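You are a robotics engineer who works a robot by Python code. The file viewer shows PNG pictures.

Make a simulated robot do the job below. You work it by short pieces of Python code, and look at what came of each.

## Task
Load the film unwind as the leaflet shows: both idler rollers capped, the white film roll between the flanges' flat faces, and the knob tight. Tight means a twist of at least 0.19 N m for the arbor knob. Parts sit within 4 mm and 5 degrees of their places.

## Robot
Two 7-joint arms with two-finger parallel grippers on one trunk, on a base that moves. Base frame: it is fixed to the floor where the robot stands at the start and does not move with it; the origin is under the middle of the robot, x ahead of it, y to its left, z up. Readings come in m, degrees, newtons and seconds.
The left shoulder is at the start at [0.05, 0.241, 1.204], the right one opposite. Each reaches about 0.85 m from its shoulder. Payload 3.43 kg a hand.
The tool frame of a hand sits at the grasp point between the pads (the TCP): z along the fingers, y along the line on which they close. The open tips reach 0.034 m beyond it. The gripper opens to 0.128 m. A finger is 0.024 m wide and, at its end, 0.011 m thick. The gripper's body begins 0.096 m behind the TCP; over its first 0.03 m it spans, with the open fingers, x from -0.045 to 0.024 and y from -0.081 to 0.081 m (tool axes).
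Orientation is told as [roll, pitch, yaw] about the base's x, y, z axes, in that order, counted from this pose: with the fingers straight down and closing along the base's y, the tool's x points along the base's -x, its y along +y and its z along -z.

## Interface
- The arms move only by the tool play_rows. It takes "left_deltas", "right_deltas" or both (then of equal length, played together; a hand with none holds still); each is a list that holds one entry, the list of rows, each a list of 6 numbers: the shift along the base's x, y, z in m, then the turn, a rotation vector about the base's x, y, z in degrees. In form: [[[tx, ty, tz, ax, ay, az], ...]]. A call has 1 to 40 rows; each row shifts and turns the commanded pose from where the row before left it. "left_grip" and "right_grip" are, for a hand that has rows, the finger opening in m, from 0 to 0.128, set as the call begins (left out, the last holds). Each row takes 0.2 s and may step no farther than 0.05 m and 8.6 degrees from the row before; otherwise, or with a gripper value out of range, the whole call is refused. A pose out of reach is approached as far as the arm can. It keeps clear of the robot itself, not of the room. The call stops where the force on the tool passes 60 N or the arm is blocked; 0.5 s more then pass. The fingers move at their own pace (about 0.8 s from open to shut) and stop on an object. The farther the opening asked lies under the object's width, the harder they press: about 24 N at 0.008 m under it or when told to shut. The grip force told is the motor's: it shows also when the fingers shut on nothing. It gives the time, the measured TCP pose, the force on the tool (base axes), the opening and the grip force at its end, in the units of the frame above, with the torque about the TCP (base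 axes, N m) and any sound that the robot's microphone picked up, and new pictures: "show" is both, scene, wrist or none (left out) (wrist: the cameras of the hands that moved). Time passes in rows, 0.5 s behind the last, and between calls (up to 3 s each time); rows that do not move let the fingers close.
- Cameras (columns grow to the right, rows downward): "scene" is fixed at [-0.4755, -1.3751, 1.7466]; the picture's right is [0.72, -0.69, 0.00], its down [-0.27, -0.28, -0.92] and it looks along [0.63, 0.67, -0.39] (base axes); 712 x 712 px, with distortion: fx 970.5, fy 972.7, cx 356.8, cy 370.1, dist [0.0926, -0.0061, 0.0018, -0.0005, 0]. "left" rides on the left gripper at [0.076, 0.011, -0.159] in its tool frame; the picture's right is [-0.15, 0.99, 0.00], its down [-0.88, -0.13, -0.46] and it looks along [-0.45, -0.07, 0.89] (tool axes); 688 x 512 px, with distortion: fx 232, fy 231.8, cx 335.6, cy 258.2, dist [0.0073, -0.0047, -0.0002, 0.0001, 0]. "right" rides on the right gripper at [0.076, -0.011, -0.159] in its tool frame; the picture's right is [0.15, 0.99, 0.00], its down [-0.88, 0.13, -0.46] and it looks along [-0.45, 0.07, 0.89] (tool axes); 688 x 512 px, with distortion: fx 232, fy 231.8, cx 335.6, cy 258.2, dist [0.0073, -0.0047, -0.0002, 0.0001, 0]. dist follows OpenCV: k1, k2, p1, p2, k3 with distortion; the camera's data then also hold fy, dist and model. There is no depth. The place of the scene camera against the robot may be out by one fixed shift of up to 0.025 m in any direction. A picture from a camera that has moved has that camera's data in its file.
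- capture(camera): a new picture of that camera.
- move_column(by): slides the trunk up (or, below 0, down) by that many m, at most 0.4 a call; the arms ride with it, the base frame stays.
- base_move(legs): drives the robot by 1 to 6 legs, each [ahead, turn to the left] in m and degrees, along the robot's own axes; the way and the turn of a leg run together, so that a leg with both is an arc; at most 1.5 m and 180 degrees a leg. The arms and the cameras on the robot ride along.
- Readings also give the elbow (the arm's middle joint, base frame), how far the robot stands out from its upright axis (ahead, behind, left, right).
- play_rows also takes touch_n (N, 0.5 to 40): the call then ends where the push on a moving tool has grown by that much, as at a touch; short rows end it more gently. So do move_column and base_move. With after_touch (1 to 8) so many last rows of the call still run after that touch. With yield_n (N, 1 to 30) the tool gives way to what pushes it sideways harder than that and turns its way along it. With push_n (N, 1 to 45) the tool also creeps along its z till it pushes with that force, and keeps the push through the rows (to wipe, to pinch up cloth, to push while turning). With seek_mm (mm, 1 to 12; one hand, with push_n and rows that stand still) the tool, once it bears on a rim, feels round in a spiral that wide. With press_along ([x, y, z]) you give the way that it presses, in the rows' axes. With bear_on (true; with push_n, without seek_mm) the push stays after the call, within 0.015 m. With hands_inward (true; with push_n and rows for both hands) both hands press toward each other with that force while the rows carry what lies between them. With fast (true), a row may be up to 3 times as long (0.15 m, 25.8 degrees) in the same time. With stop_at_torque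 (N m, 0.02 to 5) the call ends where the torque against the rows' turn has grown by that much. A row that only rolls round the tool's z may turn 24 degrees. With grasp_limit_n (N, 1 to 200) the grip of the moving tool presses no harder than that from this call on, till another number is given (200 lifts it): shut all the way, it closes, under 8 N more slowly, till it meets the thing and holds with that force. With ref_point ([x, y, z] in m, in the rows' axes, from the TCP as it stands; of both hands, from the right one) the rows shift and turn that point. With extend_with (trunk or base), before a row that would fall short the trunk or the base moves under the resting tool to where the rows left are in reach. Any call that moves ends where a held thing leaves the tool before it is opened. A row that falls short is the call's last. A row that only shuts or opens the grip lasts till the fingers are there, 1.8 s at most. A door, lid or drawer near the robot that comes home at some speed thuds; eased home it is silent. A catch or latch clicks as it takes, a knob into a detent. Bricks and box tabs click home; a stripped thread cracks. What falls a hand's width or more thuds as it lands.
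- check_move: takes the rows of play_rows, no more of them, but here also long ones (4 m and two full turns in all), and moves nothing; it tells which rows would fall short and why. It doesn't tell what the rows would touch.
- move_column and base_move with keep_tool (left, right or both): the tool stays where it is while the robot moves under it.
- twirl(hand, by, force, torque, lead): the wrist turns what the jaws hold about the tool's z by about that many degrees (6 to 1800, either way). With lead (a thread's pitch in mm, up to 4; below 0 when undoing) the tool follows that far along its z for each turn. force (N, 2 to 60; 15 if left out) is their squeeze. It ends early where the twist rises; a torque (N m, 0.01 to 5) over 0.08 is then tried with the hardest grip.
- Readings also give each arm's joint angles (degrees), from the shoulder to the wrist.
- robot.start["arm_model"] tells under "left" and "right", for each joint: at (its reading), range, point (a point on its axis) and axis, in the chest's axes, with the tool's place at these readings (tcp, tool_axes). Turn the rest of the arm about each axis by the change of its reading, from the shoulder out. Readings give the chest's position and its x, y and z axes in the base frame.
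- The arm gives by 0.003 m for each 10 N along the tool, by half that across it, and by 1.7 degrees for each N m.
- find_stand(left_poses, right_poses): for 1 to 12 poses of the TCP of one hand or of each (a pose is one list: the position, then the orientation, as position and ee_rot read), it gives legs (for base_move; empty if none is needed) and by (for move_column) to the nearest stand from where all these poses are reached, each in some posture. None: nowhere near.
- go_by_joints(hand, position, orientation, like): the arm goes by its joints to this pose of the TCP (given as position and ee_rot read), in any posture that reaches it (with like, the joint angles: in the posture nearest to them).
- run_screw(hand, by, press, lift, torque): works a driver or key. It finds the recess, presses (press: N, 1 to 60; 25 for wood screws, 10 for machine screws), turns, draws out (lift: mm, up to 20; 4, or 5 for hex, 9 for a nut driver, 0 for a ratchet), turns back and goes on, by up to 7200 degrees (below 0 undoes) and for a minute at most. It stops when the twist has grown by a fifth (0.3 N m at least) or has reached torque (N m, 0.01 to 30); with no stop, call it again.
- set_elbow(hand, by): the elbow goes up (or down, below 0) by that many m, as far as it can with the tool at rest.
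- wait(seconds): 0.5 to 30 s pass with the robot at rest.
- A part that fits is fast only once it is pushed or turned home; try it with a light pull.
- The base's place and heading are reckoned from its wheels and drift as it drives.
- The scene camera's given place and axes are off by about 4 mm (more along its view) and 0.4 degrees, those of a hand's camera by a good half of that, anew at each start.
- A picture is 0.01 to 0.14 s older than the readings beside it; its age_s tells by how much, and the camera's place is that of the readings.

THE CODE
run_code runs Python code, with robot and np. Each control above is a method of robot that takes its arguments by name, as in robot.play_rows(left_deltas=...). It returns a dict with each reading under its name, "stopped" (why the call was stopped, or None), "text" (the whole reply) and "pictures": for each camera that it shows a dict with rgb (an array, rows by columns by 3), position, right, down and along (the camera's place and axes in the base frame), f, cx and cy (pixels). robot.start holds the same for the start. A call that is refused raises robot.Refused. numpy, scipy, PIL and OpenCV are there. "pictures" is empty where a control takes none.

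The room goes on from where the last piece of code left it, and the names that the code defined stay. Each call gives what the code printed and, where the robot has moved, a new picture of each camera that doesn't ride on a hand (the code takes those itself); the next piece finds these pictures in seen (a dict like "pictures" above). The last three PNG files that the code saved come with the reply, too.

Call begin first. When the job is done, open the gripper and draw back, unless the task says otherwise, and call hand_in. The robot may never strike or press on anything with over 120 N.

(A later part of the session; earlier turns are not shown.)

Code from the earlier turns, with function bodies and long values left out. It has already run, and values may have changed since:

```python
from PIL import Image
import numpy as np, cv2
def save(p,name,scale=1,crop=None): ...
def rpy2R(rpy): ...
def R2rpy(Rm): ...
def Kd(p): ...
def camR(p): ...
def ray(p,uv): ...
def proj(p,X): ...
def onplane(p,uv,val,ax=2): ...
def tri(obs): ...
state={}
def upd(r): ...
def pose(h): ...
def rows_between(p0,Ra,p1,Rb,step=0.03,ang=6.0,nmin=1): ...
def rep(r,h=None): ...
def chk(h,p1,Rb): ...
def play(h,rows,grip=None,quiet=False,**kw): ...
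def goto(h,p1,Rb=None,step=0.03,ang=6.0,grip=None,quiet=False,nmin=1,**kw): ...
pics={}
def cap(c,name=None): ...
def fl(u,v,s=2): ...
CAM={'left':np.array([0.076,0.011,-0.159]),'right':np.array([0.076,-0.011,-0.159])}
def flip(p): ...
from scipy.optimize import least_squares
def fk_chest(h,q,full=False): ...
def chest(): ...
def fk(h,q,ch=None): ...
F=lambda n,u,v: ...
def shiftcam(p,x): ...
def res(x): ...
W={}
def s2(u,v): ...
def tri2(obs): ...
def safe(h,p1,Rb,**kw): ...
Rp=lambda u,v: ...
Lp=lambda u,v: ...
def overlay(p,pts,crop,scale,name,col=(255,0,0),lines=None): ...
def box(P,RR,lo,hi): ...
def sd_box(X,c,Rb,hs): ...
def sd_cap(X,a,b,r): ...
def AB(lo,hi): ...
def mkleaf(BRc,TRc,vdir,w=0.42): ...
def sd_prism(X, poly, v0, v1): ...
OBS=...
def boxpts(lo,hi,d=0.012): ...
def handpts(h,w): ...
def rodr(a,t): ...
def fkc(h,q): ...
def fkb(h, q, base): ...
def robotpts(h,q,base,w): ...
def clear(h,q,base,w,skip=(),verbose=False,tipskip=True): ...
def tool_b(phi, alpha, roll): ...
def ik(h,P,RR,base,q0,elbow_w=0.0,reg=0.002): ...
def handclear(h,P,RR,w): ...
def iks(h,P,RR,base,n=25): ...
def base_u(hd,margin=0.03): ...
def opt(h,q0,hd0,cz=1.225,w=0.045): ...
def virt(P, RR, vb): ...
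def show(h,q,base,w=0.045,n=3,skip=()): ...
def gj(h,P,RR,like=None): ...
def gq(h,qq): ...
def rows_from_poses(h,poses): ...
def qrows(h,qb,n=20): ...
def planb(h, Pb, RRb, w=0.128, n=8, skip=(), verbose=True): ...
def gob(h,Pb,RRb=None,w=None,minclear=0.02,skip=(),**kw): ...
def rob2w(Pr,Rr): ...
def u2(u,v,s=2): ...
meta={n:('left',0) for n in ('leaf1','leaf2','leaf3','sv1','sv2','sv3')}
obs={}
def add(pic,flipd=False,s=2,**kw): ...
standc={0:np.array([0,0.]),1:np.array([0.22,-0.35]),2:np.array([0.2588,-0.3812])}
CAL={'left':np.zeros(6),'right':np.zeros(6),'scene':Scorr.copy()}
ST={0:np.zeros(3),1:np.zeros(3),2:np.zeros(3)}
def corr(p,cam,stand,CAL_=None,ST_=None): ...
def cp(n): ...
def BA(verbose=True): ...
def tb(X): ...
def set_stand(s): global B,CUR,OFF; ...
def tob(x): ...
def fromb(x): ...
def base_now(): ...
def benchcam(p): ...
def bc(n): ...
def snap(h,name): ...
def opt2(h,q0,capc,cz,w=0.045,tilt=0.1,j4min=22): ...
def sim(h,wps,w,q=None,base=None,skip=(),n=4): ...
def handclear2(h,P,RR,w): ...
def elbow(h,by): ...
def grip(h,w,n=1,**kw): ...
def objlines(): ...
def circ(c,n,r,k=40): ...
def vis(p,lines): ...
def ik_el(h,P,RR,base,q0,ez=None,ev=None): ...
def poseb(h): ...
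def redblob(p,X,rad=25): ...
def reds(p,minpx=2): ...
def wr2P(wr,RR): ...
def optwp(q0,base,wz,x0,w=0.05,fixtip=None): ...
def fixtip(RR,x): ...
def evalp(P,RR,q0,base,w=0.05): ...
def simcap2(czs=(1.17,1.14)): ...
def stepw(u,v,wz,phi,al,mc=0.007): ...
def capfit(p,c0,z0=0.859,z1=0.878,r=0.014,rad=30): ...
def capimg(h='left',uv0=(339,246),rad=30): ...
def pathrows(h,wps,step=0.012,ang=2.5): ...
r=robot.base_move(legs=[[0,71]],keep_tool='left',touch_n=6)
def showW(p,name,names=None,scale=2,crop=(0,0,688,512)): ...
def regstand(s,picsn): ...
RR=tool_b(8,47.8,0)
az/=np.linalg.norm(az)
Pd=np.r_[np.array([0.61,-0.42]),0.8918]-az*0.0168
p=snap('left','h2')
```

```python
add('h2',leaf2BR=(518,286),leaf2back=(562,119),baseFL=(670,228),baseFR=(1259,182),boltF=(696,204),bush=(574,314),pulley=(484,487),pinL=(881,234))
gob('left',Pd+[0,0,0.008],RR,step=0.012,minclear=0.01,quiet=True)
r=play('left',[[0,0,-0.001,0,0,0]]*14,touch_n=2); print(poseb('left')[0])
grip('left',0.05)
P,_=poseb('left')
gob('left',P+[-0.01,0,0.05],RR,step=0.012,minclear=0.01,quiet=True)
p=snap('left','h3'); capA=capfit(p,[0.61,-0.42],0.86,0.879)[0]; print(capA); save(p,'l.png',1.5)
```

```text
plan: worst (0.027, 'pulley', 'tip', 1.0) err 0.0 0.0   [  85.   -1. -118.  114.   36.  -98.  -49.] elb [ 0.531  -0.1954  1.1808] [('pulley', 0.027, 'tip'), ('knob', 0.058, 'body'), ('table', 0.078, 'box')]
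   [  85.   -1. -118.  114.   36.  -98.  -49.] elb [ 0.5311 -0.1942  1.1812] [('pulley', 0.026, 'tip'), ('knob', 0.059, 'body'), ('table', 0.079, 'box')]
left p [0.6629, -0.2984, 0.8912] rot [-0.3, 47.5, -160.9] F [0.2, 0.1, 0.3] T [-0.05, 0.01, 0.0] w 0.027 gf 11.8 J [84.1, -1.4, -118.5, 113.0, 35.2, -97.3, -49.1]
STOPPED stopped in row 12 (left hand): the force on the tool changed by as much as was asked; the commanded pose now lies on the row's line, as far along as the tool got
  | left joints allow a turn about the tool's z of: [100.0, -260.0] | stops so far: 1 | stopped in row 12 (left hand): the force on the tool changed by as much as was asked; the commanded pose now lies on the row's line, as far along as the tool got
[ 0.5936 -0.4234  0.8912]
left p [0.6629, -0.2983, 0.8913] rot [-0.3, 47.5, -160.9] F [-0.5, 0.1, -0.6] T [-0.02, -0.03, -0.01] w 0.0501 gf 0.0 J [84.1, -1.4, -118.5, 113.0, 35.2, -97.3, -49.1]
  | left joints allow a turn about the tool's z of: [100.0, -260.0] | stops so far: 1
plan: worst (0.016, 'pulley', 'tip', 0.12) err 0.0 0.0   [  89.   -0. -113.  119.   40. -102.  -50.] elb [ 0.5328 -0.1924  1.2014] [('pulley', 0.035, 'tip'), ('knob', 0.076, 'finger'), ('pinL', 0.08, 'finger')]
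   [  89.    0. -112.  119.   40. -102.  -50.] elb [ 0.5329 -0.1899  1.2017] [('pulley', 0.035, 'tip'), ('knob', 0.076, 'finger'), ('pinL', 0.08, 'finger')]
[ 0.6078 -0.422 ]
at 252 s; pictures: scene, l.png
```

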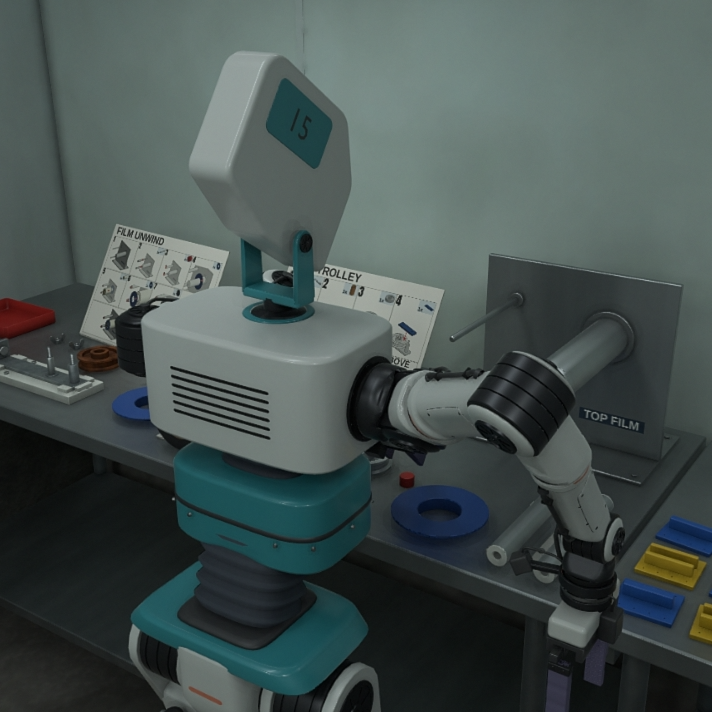

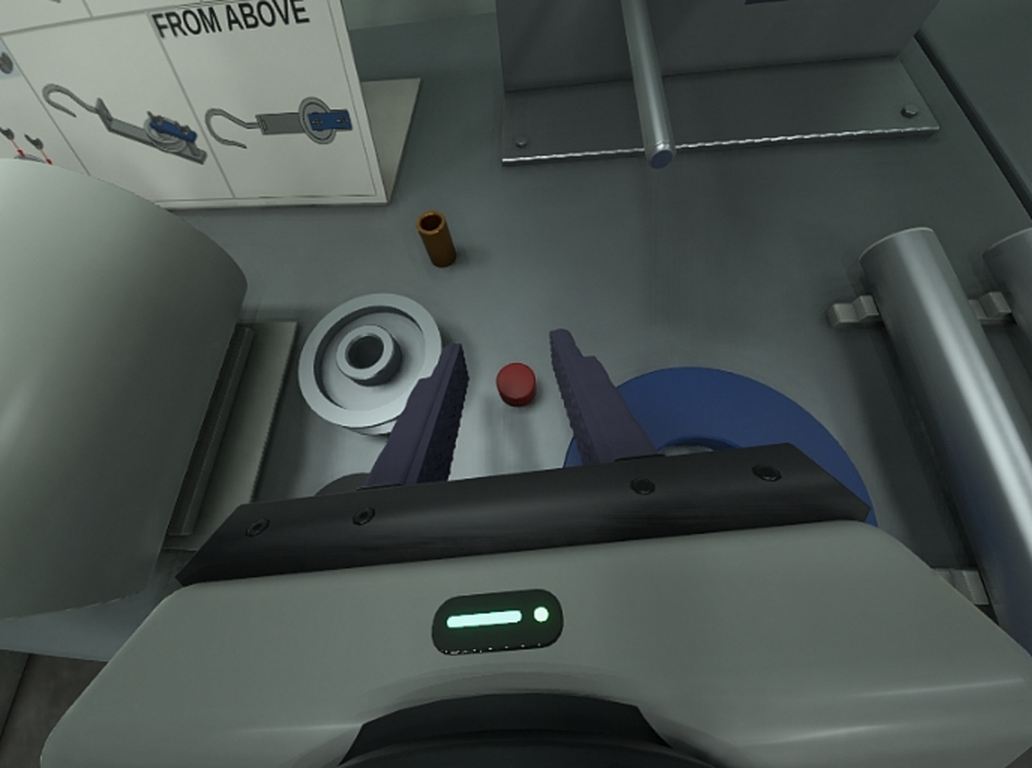

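```python
gob('left',[0.62,-0.38,1.06],tool_b(5,48,0),step=0.02,quiet=True)
RR=tool_b(5,45,0); gob('left',[0.80,-0.35,1.09],RR,step=0.02,quiet=True,minclear=0.015)
RR=tool_b(3,28,0); gob('left',wr2P([0.775,-0.365,1.20],RR),RR,step=0.015,ang=3,minclear=0.012,touch_n=4)
p=snap('left','h4'); save(p,'l.png',2); print(reds(p),p['position'])
```

```text
plan: worst (0.039, 'pulley', 'tip', 0.12) err 0.0 0.0   [ 102.   15. -100.  127.   52.  -98.  -65.] elb [ 0.5182 -0.1101  1.2794] [('pinL', 0.084, 'tip'), ('pinU', 0.088, 'finger'), ('pulley', 0.118, 'tip')]
   [102.  15. -99. 127.  52. -98. -66.] elb [ 0.5179 -0.1086  1.279 ] [('pinL', 0.084, 'tip'), ('pinU', 0.086, 'finger'), ('pulley', 0.119, 'tip')]
plan: worst (0.027, 'pinU', 'body', 0.75) err 0.0 0.0   [102.  19. -98.  92.  57. -76. -97.] elb [ 0.5129 -0.09    1.2777] [('pinU', 0.034, 'body'), ('leaf', 0.078, 'tip'), ('plate', 0.104, 'tip')]
   [103.  19. -98.  92.  57. -76. -97.] elb [ 0.5128 -0.0916  1.2792] [('pinU', 0.032, 'body'), ('leaf', 0.08, 'tip'), ('plate', 0.105, 'tip')]
plan: worst (0.018, 'leaf', 'finger', 0.88) err 0.0 0.0   [  90.    1.  -95.   43.   73.  -67. -132.] elb [ 0.5332 -0.187   1.2159] [('leaf', 0.02, 'finger'), ('plate', 0.025, 'tip'), ('pinU', 0.029, 'body')]
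left p [0.9362, -0.179, 0.9917] rot [-0.3, 28.1, -165.6] F [-0.3, 0.6, -0.3] T [0.02, -0.01, 0.02] w 0.0501 gf 0.1 J [90.0, 0.6, -94.5, 43.3, 72.5, -67.4, -131.8]
  | left joints allow a turn about the tool's z of: [40.0, -310.0] | stops so far: 1
   [  90.    1.  -94.   43.   72.  -67. -132.] elb [ 0.5332 -0.1881  1.215 ] [('leaf', 0.021, 'finger'), ('plate', 0.025, 'tip'), ('pinU', 0.027, 'body')]
[(150.9, 256.9, 21, (99, 52, 48)), (19.2, 261.9, 17, (107, 63, 54))] [ 0.8768 -0.3698  1.1715]
at 263 s; pictures: scene, l.png
```

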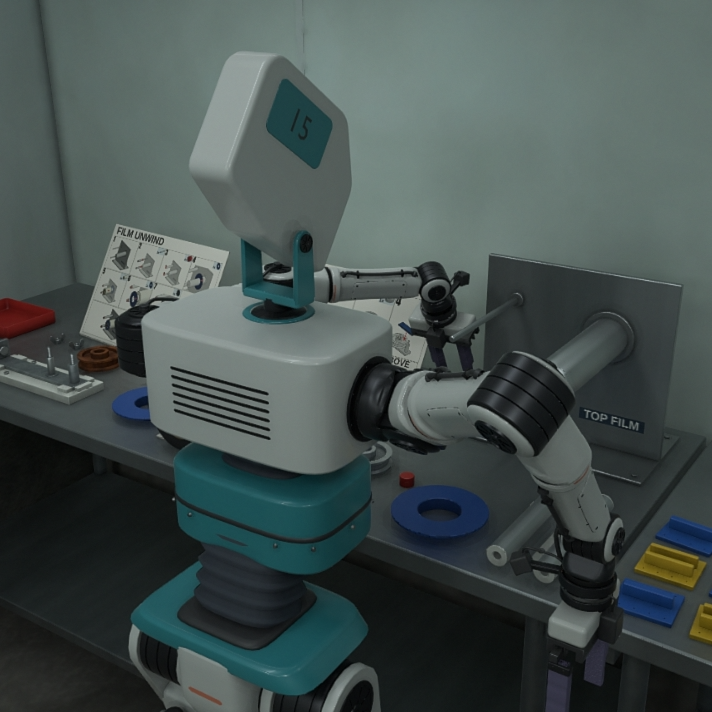

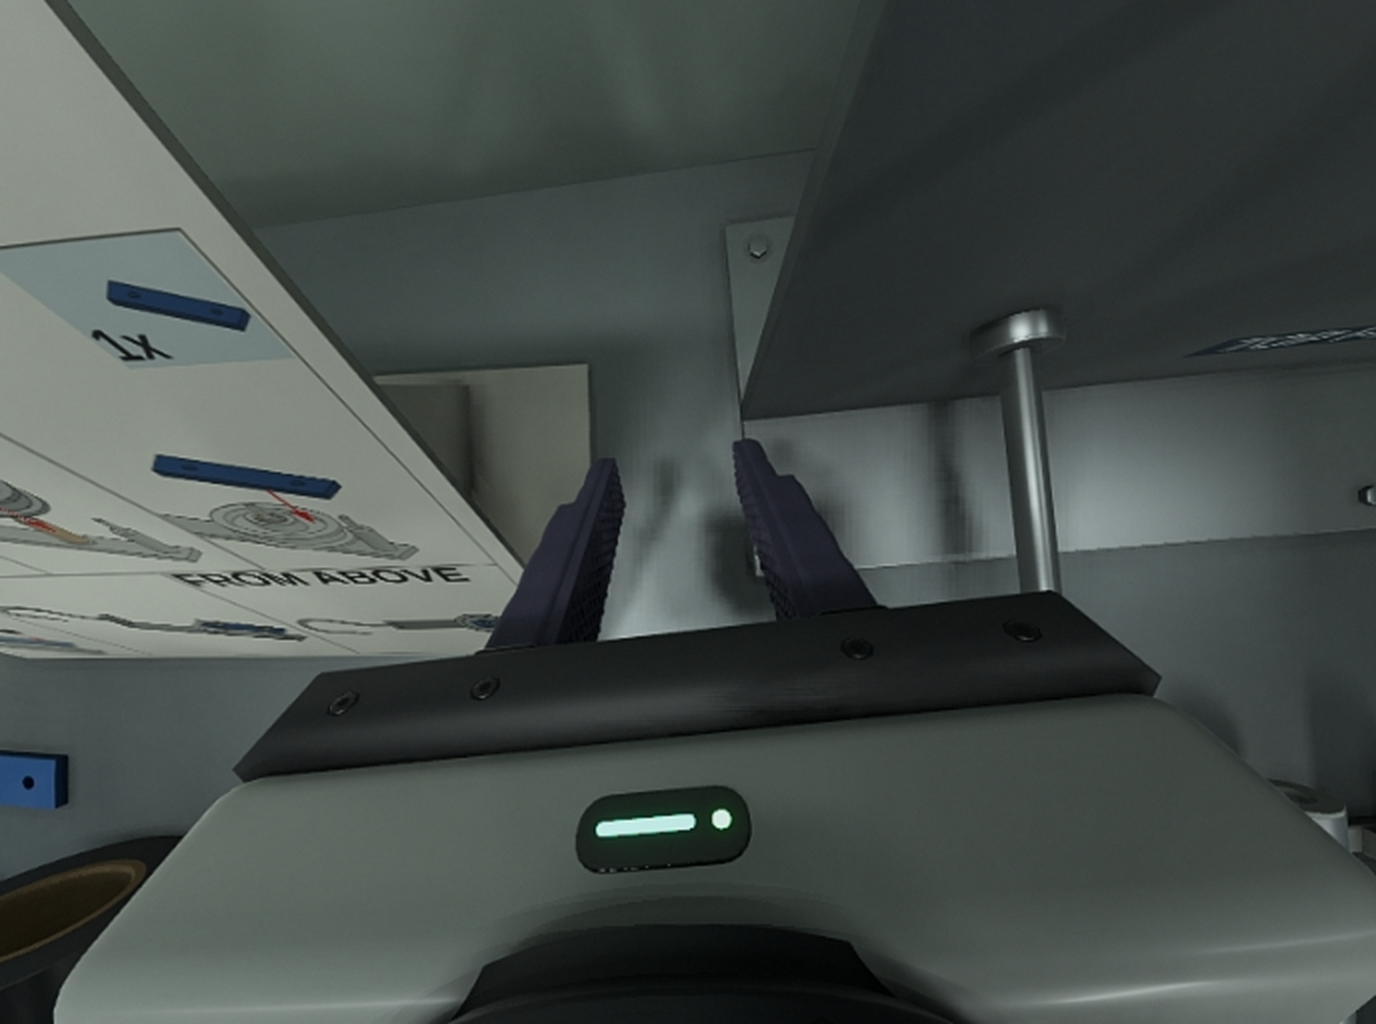

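```python
RR=tool_b(5,45,0); gob('left',[0.80,-0.35,1.09],RR,step=0.02,quiet=True,minclear=0.012)
gob('left',[0.62,-0.28,1.12],tool_b(5,55,0),step=0.025,quiet=True)
print('rack',onplane(bc('u3'),u2(145,208,1.5),0),onplane(bc('hip2'),u2(1215,570),0),onplane(bc('hip1'),u2(1200,570),0))
p=bc('u1')
print('legs',onplane(p,u2(657,627),0),onplane(p,u2(752,466),0),onplane(bc('u2'),u2(602,327,1.5),0))
print('shelf corner front',tri([(p,u2(664,545)),(bc('u2'),u2(646,277,1.5))]))
print('shelf corner back',tri([(p,u2(787,385)),(bc('u2'),u2(897,183,1.5))]))
print('wall foot',onplane(p,u2(795,460),0),onplane(bc('u2'),u2(825,265,1.5),0))
print('wall band',onplane(p,u2(600,150),1.16,0))
```

```text
plan: worst (0.019, 'leaf', 'finger', 0.12) err 0.0 0.0   [101.  19. -97.  92.  56. -77. -98.] elb [ 0.5137 -0.0893  1.2718] [('pinU', 0.034, 'body'), ('leaf', 0.078, 'tip'), ('plate', 0.104, 'tip')]
   [102.  20. -98.  93.  56. -76. -97.] elb [ 0.5119 -0.0868  1.2768] [('pinU', 0.036, 'body'), ('leaf', 0.078, 'tip'), ('plate', 0.106, 'tip')]
plan: worst (0.046, 'pinU', 'body', 0.12) err 0.0 0.0   [110.  37. -98. 142.  50. -97. -73.] elb [ 0.4605 -0.0014  1.3005] [('white', 0.105, 'tip'), ('pinU', 0.15, 'finger'), ('pulley', 0.179, 'tip')]
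   [110.  37. -98. 141.  50. -97. -73.] elb [ 0.4631 -0.0041  1.3043] [('white', 0.108, 'tip'), ('pinU', 0.147, 'finger'), ('pulley', 0.181, 'tip')]
rack [-1.0784 -0.6781  0.    ] [-1.085 -0.7    0.   ] [-1.0698 -1.5509  0.    ]
legs [ 0.4801 -0.7516  0.    ] [ 1.06   -0.7397  0.    ] [ 0.4821 -0.7538  0.    ]
shelf corner front (array([ 0.5108, -0.7225,  0.2042]), [array([-0., -0.]), array([0., 0.])])
shelf corner back (array([ 1.0958, -0.7466,  0.2416]), [array([-0.8, -0.1]), array([1.1, 0.8])])
wall foot [ 1.1624 -0.8362  0.    ] [ 1.1519 -0.8319  0.    ]
wall band [ 1.16   -0.1593  0.584 ]
at 266 s; pictures: scene
```

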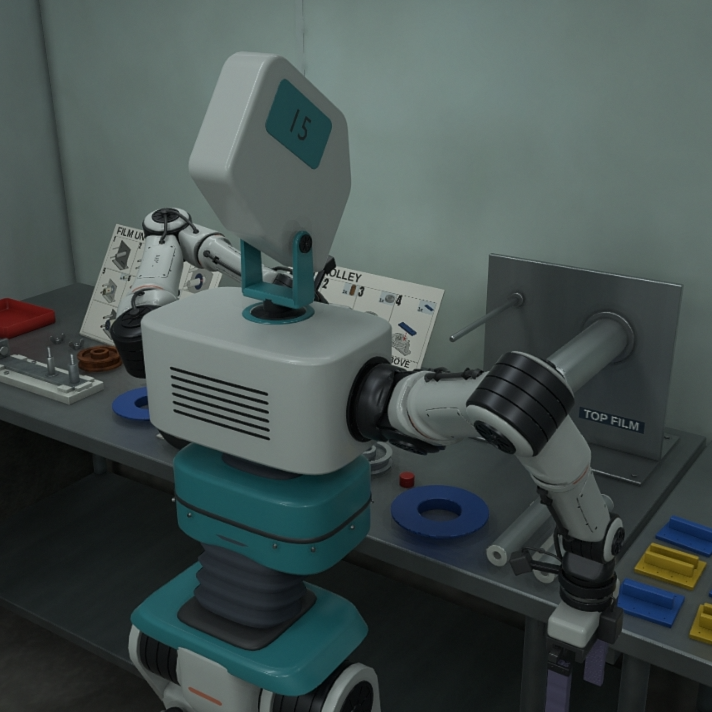

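```python
r=robot.base_move(legs=[[-0.48,0]],touch_n=8); upd(r); rep(r); print(base_now(),state['trunk travel left (down, up)'])
OBS['shelf']=lambda X:sd_box(X,*AB([0.47,-0.77,0.19],[1.09,1.1,0.24]))
OBS['floor']=lambda X:X[:,2]
b=base_now(); b2=(b[0],b[1],b[2],0.83)
for roll in (0,90,-90,180):
    RR=tool_b(0,65,roll); Pn=wr2P([b[0]+0.2,b[1]+0.3,0.27],RR); print(roll,Pn,'cam',Pn+RR@CAM['left'])
    for q in iks('left',Pn,RR,b2,8): show('left',q,b2)
print(state['left_joint angles'])
```

```text
left p [0.2009, -0.264, 1.1194] rot [-0.2, 55.1, -163.5] F [0.2, 0.9, -1.1] T [-0.02, 0.0, 0.01] w 0.0501 gf 0.1 J [110.1, 36.6, -98.2, 141.3, 50.6, -96.7, -73.1]
right p [-0.0358, -0.9473, 0.8784] rot [-0.1, -0.1, -76.1] F [-0.2, -0.4, 0.1] T [0.04, -0.01, -0.01] w 0.128 gf 0.1 J [52.0, 140.4, -109.4, 137.2, -103.0, 39.1, -92.4]
  | stops so far: 1
(-0.2923238201864257, -0.44369725610452243, 2.4264643707914844, 1.2168) [-0.387, 0.014]
0 [ 0.1216 -0.1437  0.1703] cam [ 0.0096 -0.1547  0.3063]
   [ 31.  -9. 136.  41.  30. -67.  21.] elb [-0.107  -0.2311  0.5572] [('floor', 0.145, 'tip'), ('shelf', 0.313, 'tip'), ('table', 0.52, 'elbow')]
   [   3.   20.  -49.   41. -117.  -37.  -17.] elb [-0.2283 -0.1052  0.5354] [('floor', 0.145, 'tip'), ('shelf', 0.313, 'tip'), ('table', 0.615, 'cam')]
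   [  25.   23. -115.   41.  -60.  -58.  -17.] elb [-0.1434 -0.0895  0.5613] [('floor', 0.145, 'tip'), ('shelf', 0.313, 'tip'), ('table', 0.548, 'elbow')]
   [ 16. -15.  89.  41.  68. -55.  33.] elb [-0.1667 -0.2595  0.5373] [('floor', 0.145, 'tip'), ('shelf', 0.313, 'tip'), ('table', 0.578, 'elbow')]
90 [ 0.1216 -0.1437  0.1703] cam [-0.0272 -0.2197  0.2275]
   [ -3.  -2.  21.  41. -41.  32. 116.] elb [-0.2486 -0.2055  0.5194] [('floor', 0.126, 'tip'), ('shelf', 0.304, 'tip'), ('table', 0.62, 'upper')]
   [  0.  -8.  39.  41. 115. -37. -57.] elb [-0.2332 -0.2298  0.5213] [('floor', 0.126, 'tip'), ('shelf', 0.303, 'tip'), ('table', 0.618, 'upper')]
   [ 20. -15. 100.  41.  59. -58. -59.] elb [-0.151  -0.2577  0.542 ] [('floor', 0.126, 'tip'), ('shelf', 0.303, 'tip'), ('table', 0.562, 'elbow')]
   [  21.   24. -105.   41.  113.   55.   72.] elb [-0.156  -0.0855  0.5581] [('floor', 0.126, 'tip'), ('shelf', 0.303, 'tip'), ('table', 0.56, 'elbow')]
   [  8.  24. -66.  41.  81.  42.  70.] elb [-0.2079 -0.0913  0.5427] [('floor', 0.126, 'tip'), ('shelf', 0.303, 'tip'), ('table', 0.61, 'upper')]
-90 [ 0.1216 -0.1437  0.1703] cam [-0.0179 -0.0677  0.2474]
   [ -3.  -0.  16.  41. 146. -31. 112.] elb [-0.2514 -0.1974  0.5193] [('floor', 0.126, 'tip'), ('shelf', 0.303, 'tip'), ('table', 0.621, 'upper')]
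   [ 33.  -6. 147.  41.  21. -68. 107.] elb [-0.097  -0.2167  0.5615] [('floor', 0.126, 'tip'), ('shelf', 0.303, 'tip'), ('table', 0.512, 'elbow')]
   [ 14.  25. -85.  41. -83. -48.  70.] elb [-0.1837 -0.0846  0.5502] [('floor', 0.126, 'tip'), ('shelf', 0.303, 'tip'), ('table', 0.589, 'elbow')]
   [ -0.  -7.  36.  41. -62.  36. -58.] elb [-0.2357 -0.2267  0.5209] [('floor', 0.126, 'tip'), ('shelf', 0.303, 'tip'), ('table', 0.619, 'upper')]
180 [ 0.1216 -0.1437  0.1703] cam [-0.0547 -0.1327  0.1686]
   [  9.  24. -68.  41. -98. -43. 160.] elb [-0.2057 -0.0906  0.5433] [('floor', 0.137, 'cam'), ('shelf', 0.313, 'tip'), ('table', 0.609, 'upper')]
   [ -4.  10. -12.  41.  12.  29.   2.] elb [-0.2545 -0.1527  0.5231] [('floor', 0.137, 'cam'), ('shelf', 0.313, 'tip'), ('table', 0.621, 'upper')]
   [ 19.  25. -98.  41. 107.  52. -19.] elb [-0.1661 -0.0841  0.5554] [('floor', 0.137, 'cam'), ('shelf', 0.313, 'tip'), ('table', 0.57, 'elbow')]
   [ 12.  25. -79.  41.  92.  46. -21.] elb [-0.1912 -0.0857  0.548 ] [('floor', 0.137, 'cam'), ('shelf', 0.313, 'tip'), ('table', 0.597, 'elbow')]
[110.1, 36.6, -98.2, 141.3, 50.6, -96.7, -73.1]
at 276 s; pictures: scene
```

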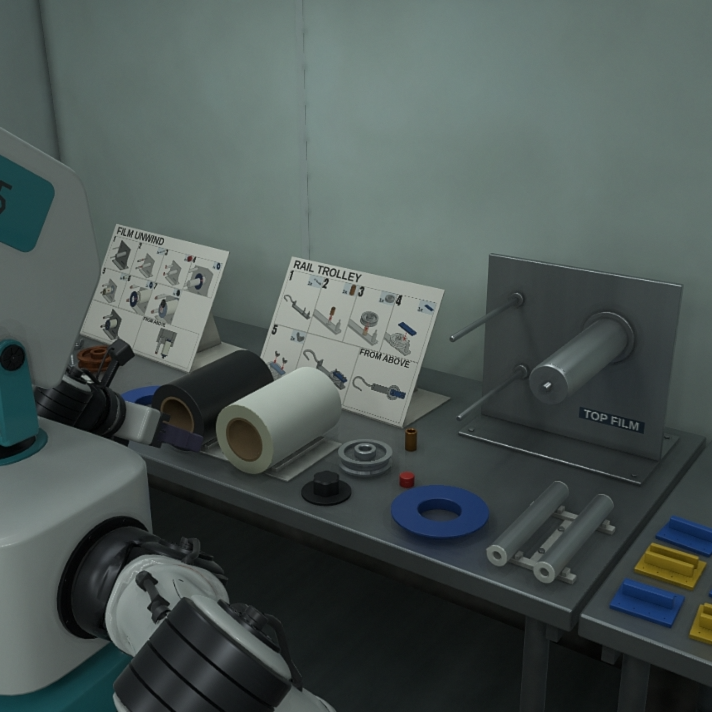

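```python
standc[4]=np.array(state['robot x, y, heading'][:2]); ST[4]=ST[3].copy(); set_stand(4)
r=robot.move_column(by=-0.38,touch_n=8); upd(r); print(r['stopped'],base_now())
gob('left',[0.20,-0.16,0.45],tool_b(0,65,0),grip=0.128,quiet=True)
RR=tool_b(0,70,0); Pn=wr2P([-0.09,-0.15,0.262],RR)
gob('left',Pn,RR)
p=snap('left','low1'); print(p['position'],reds(p))
im=(np.clip(p['rgb']/255.*2,0,1)**0.7*255).astype(np.uint8); save(im,'l.png',2)
```

```text
None (-0.2918984142312711, -0.4433744923812054, 2.4264643707914844, 0.8349)
plan: worst (0.288, 'knob', 'tip', 0.12) err 0.0 0.0   [  74.   52. -133.  112.  -28.  -65.  -52.] elb [-0.0703  0.0417  0.7654] [('shelf', 0.306, 'tip'), ('table', 0.369, 'cam'), ('knob', 0.424, 'cam')]
   [  67.   55. -124.  112.  -29.  -63.  -57.] elb [-0.0901  0.0519  0.7533] [('shelf', 0.308, 'tip'), ('table', 0.368, 'cam'), ('knob', 0.424, 'cam')]
plan: worst (0.158, 'floor', 'tip', 1.0) err 0.0 0.0   [  25.   16. -127.   29.  -53.  -63.   -9.] elb [-0.14   -0.1258  0.5575] [('floor', 0.158, 'tip'), ('shelf', 0.302, 'tip'), ('table', 0.548, 'elbow')]
left p [0.1553, -0.1233, 0.1808] rot [0.6, 70.1, -168.0] F [0.4, -0.3, -0.1] T [-0.04, 0.01, 0.02] w 0.1276 gf 0.0 J [24.1, 16.9, -123.5, 30.8, -55.7, -62.6, -9.6]
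  | left joints allow a turn about the tool's z of: [160.0, -180.0] | stops so far: 1
   [  24.   17. -124.   31.  -56.  -63.  -10.] elb [-0.1412 -0.1208  0.5559] [('floor', 0.158, 'tip'), ('shelf', 0.302, 'tip'), ('table', 0.549, 'elbow')]
[ 0.0032 -0.1583  0.3076] [(357.1, 111.9, 22, (6, 1, 1))]
at 306 s; pictures: scene, l.png
```

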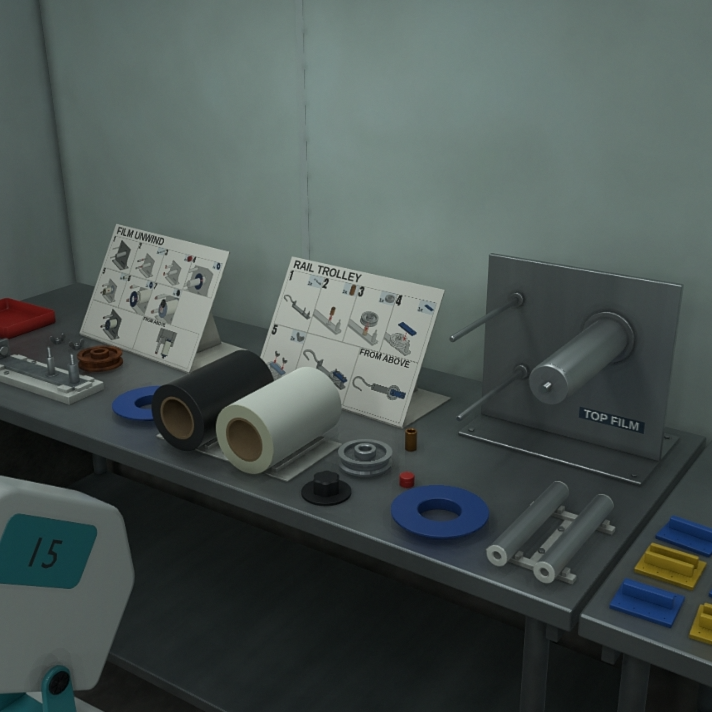

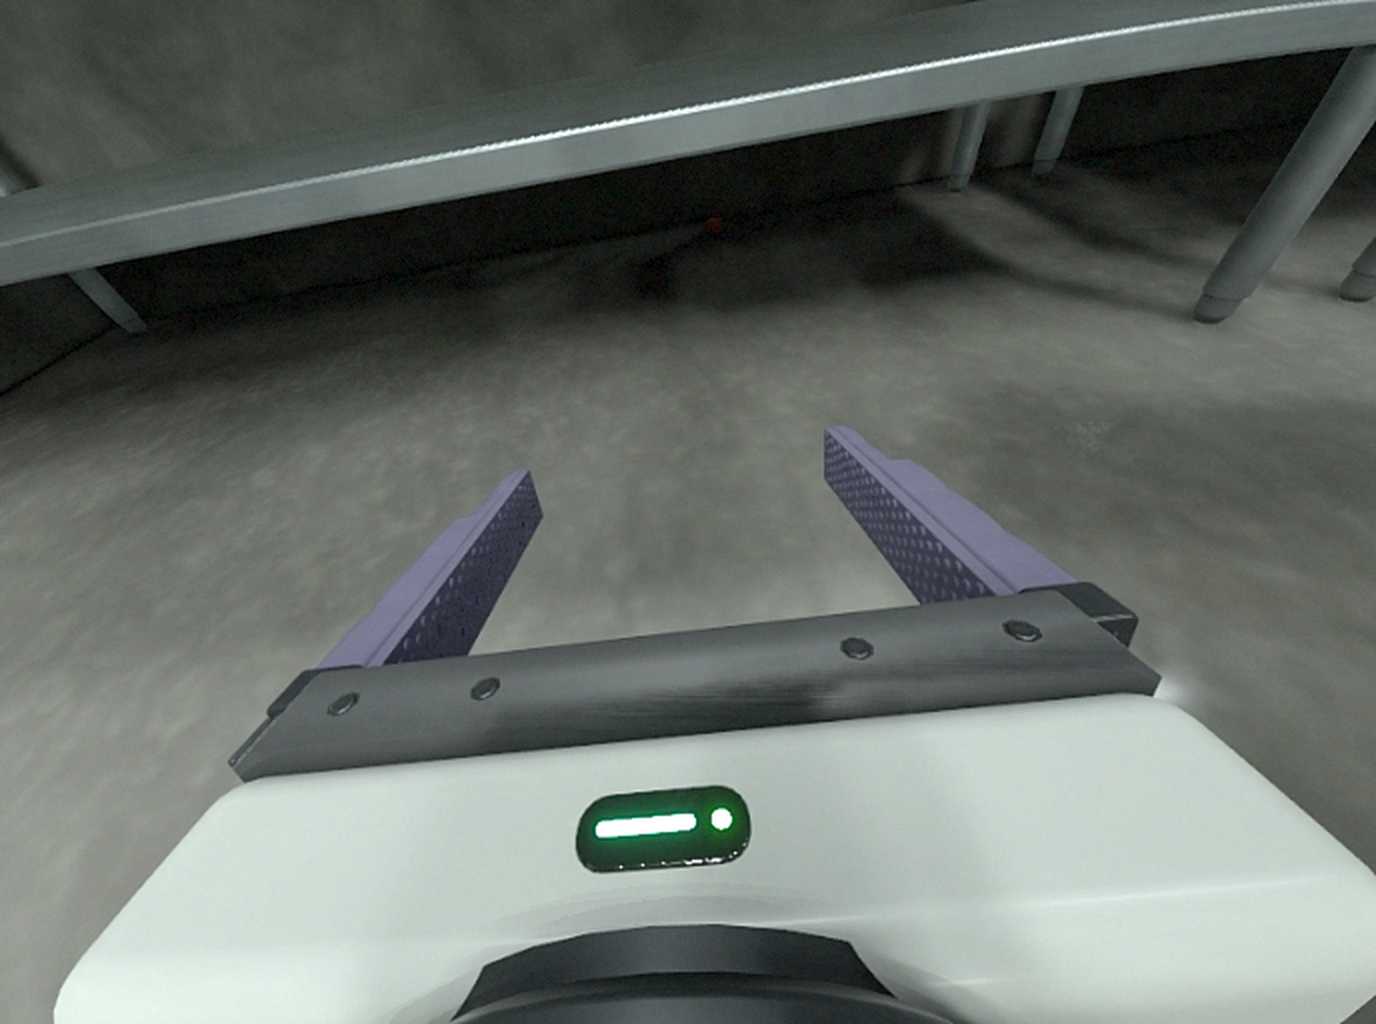

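```python
print(onplane(p,(357.1,111.9),0.014))
RR=tool_b(0,72,0)
gob('left',wr2P([-0.02,-0.22,0.285],RR),RR,quiet=True)
p2=snap('left','low2'); print(p2['position'],reds(p2))
RR=tool_b(-8,72,0)
gob('left',wr2P([-0.14,0.02,0.285],RR),RR,quiet=True)
p3=snap('left','low3'); print(p3['position'],reds(p3))
def avgpic(h,n=6): return np.mean([cap(h)['rgb'].astype(float) for i in range(n)],0)
for nm,q in (('a',p2),('b',p3)):
    im=(np.clip(q['rgb']/255.*3,0,1)**0.6*255).astype(np.uint8); save(im,nm+'.png',4,crop=(200,40,540,200))
```

```text
[ 1.0836 -0.2655  0.014 ]
plan: worst (0.162, 'floor', 'tip', 0.12) err 0.0 0.0   [  30.   11. -120.   32.  -51.  -58.  -19.] elb [-0.1054 -0.1525  0.5652] [('floor', 0.19, 'tip'), ('shelf', 0.23, 'tip'), ('table', 0.513, 'elbow')]
   [  30.   11. -119.   32.  -52.  -58.  -20.] elb [-0.105  -0.1521  0.5656] [('floor', 0.192, 'tip'), ('shelf', 0.226, 'tip'), ('table', 0.512, 'elbow')]
[ 0.0769 -0.229   0.3363] [(345.0, 137.8, 27, (8, 2, 2))]
plan: worst (0.19, 'floor', 'tip', 0.88) err 0.0 0.0   [  21.   31. -131.   26.  -70.  -70.   11.] elb [-0.1699 -0.0497  0.5759] [('floor', 0.19, 'tip'), ('shelf', 0.342, 'tip'), ('table', 0.569, 'elbow')]
   [  19.   31. -123.   22.  -77.  -68.   13.] elb [-0.1788 -0.0531  0.5715] [('floor', 0.189, 'tip'), ('shelf', 0.341, 'tip'), ('table', 0.578, 'elbow')]
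[-0.0479  0.002   0.3345] []
at 309 s; pictures: scene, a.png, b.png
```

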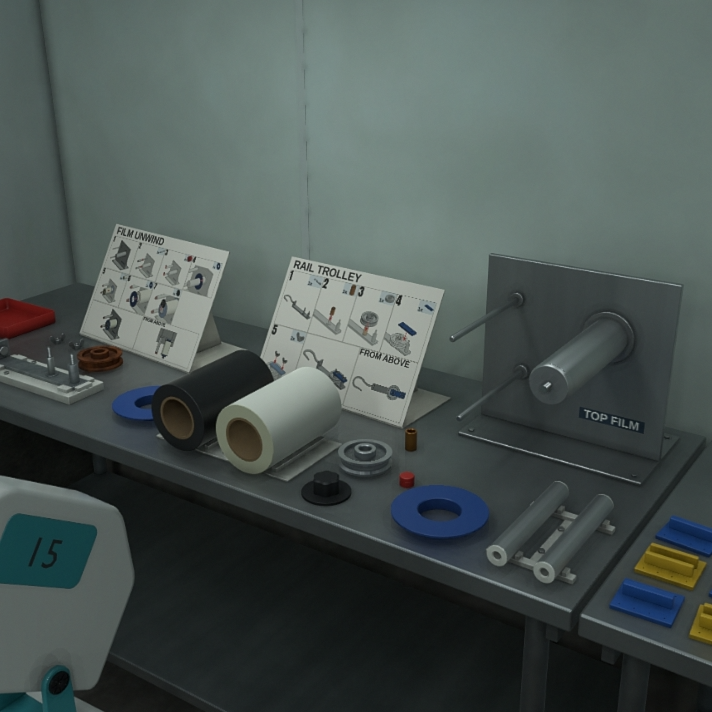

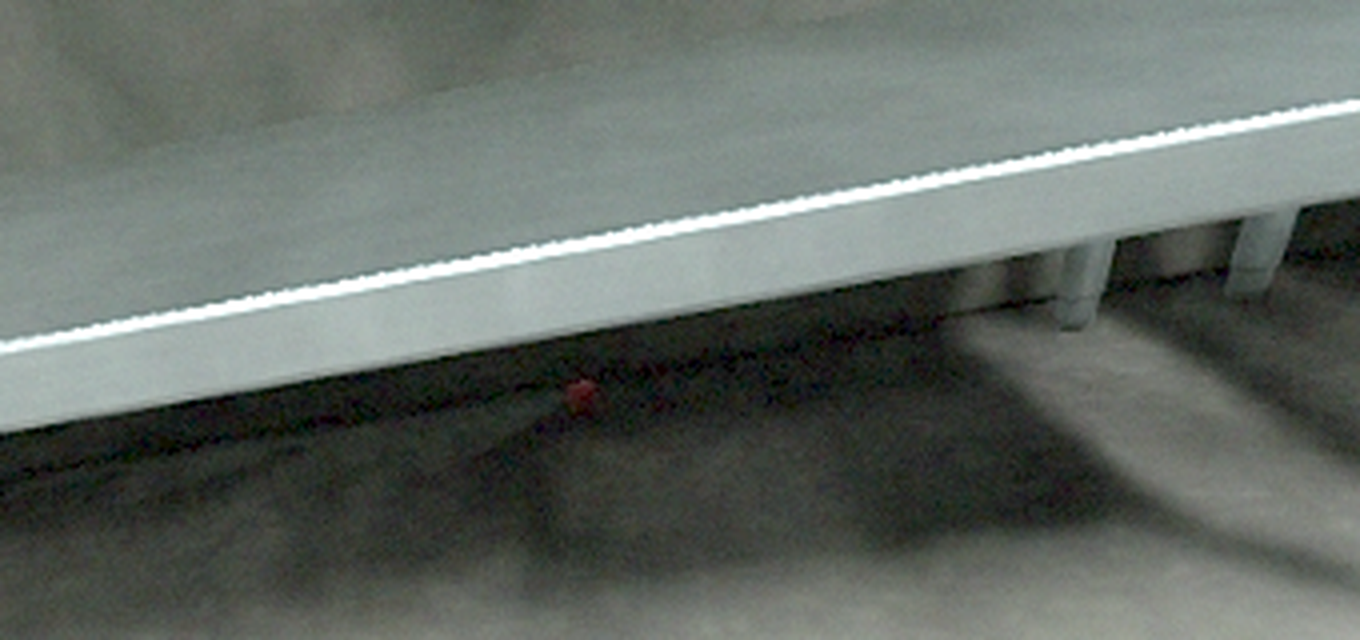

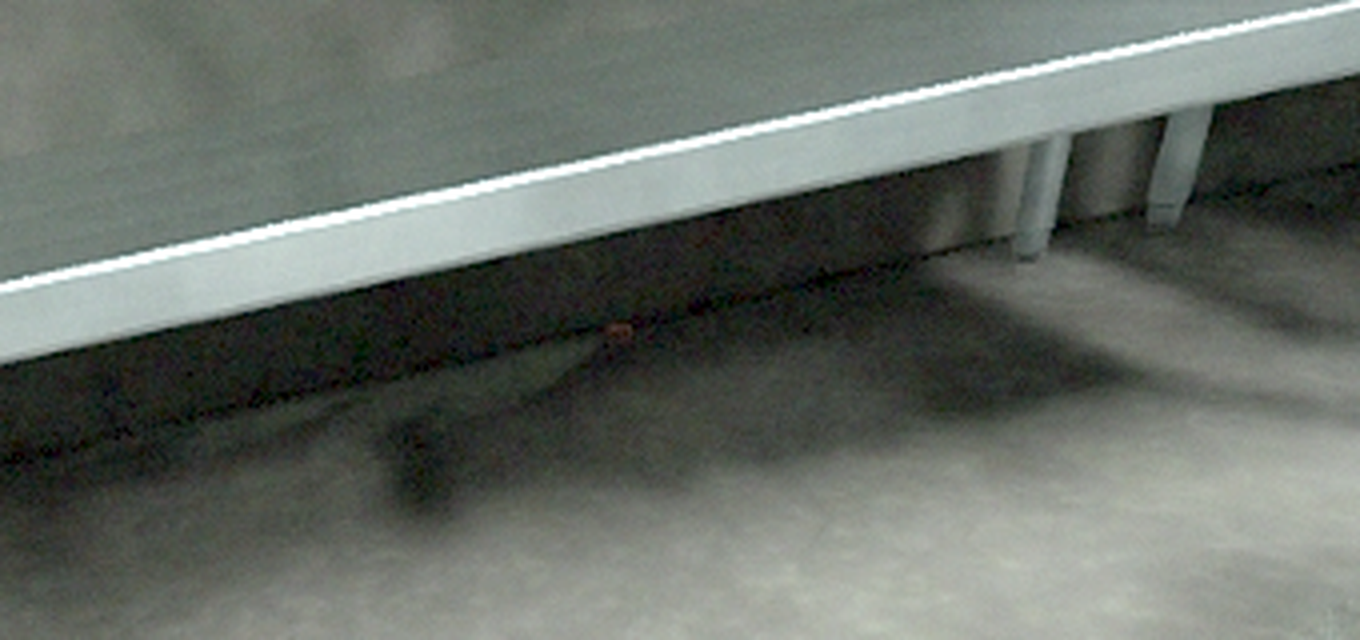

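```python
c4=lambda u,v:(200+(u+0.5)/4-0.5,40+(v+0.5)/4-0.5)
p1=bc('low1')
print('cap',tri([(p1,(357.1,111.9)),(p2,(345.0,137.8)),(p3,c4(620,334))]),onplane(p2,(345.0,137.8),0.014),onplane(p3,c4(620,334),0.014))
print('wall foot',onplane(p2,c4(700,357),0),onplane(p3,c4(500,349),0),onplane(p1,u2(600,240),0))
def linefit_v(l):  # a line along v seen in several pictures -> (u,z)
    A=np.zeros((2,2));bb=np.zeros(2)
    for p,uv in l:
        o,d=ray(p,uv);o=o[[0,2]];d=d[[0,2]]/np.linalg.norm(d[[0,2]]);M=np.eye(2)-np.outer(d,d);A+=M;bb+=M@o
    return np.linalg.solve(A,bb)
print('shelf top front',linefit_v([(p1,u2(700,110)),(p2,c4(600,241)),(p3,c4(600,163)),(bc('u1'),u2(600,517)),(bc('u2'),u2(600,185,1.5))]))
print('shelf top back',linefit_v([(p2,c4(500,84)),(p3,c4(500,66)),(bc('u1'),u2(600,312)),(bc('u2'),u2(850,85,1.5))]))
print('shelf low front',onplane(p1,u2(700,153),0.485,0),onplane(p2,c4(600,328),0.485,0),onplane(p3,c4(600,233),0.485,0))
# trolley strap
print('hook',onplane(bc('g3'),u2(208,142),0.90),onplane(bc('g3'),u2(169,182),0.90),'strap end',onplane(bc('sv3'),fl(500,770),0.88),onplane(bc('sv3'),fl(130,828),0.89))
```

```text
cap (array([ 1.0704, -0.2641,  0.0196]), [array([-0.1, -0.6]), array([ 0. , -0.1]), array([0.1, 0.6])]) [ 1.0873 -0.2646  0.014 ] [ 1.0983 -0.2706  0.014 ]
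wall foot [ 1.18   -0.3991  0.    ] [ 1.1918 -0.1439  0.    ] [ 1.1614 -0.0191  0.    ]
shelf top front [0.4651 0.2602]
shelf top back [1.0765 0.2614]
shelf low front [ 0.485  -0.1974  0.23  ] [ 0.485  -0.2533  0.2283] [ 0.485  -0.1185  0.2314]
hook [0.5404 0.8713 0.9   ] [0.4706 0.7919 0.9   ] strap end [0.5472 0.395  0.88  ] [0.5535 0.6944 0.89  ]
at 309 s; pictures: none, as the robot has not moved
```

```python
gob('left',[0.20,-0.10,0.5],tool_b(0,70,0),quiet=True)
r=robot.move_column(by=0.38,touch_n=8); upd(r); print(r['stopped'],base_now())
gob('left',[0.2,0.05,1.25],tool_b(30,85,0),quiet=True)
p=snap('left','room1'); save(p,'a.png',2)
gob('left',[-0.1,0.35,1.3],tool_b(90,88,0),quiet=True)
p=snap('left','room2'); save(p,'b.png',2)
print(state['left_joint angles'])
```

```text
plan: worst (0.225, 'floor', 'tip', 0.12) err 0.0 0.0   [  63.   70. -114.  116.  -38.  -53.  -58.] elb [-0.1556  0.0891  0.7723] [('shelf', 0.339, 'tip'), ('table', 0.361, 'cam'), ('knob', 0.403, 'tip')]
   [  61.   69. -112.  115.  -38.  -53.  -58.] elb [-0.1568  0.0879  0.7695] [('shelf', 0.337, 'tip'), ('table', 0.36, 'cam'), ('knob', 0.403, 'tip')]
None (-0.2913082559641409, -0.44247354109520937, 2.4264643707914844, 1.2152)
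plan: worst (0.182, 'white', 'tip', 0.25) err 0.0 0.0   [  96.   89.  -84.  132.   17.  -72. -101.] elb [-0.2402  0.111   1.22  ] [('black', 0.305, 'tip'), ('white', 0.332, 'tip'), ('table', 0.462, 'body')]
   [  90.   89.  -77.  131.   17.  -73. -101.] elb [-0.2383  0.1109  1.2196] [('black', 0.305, 'tip'), ('white', 0.333, 'tip'), ('table', 0.463, 'body')]
plan: worst (0.33, 'black', 'tip', 0.12) err 0.0 0.0   [  91.  117.  -72.  115.   10.  -88. -107.] elb [-0.3853  0.081   1.2192] [('black', 0.578, 'body'), ('table', 0.612, 'body'), ('white', 0.629, 'wrist')]
   [  90.  117.  -71.  115.   11.  -87. -107.] elb [-0.3885  0.0797  1.2193] [('black', 0.583, 'body'), ('table', 0.617, 'body'), ('white', 0.634, 'wrist')]
[89.9, 117.0, -70.8, 115.0, 11.1, -87.3, -107.4]
at 343 s; pictures: scene, a.png, b.png
```

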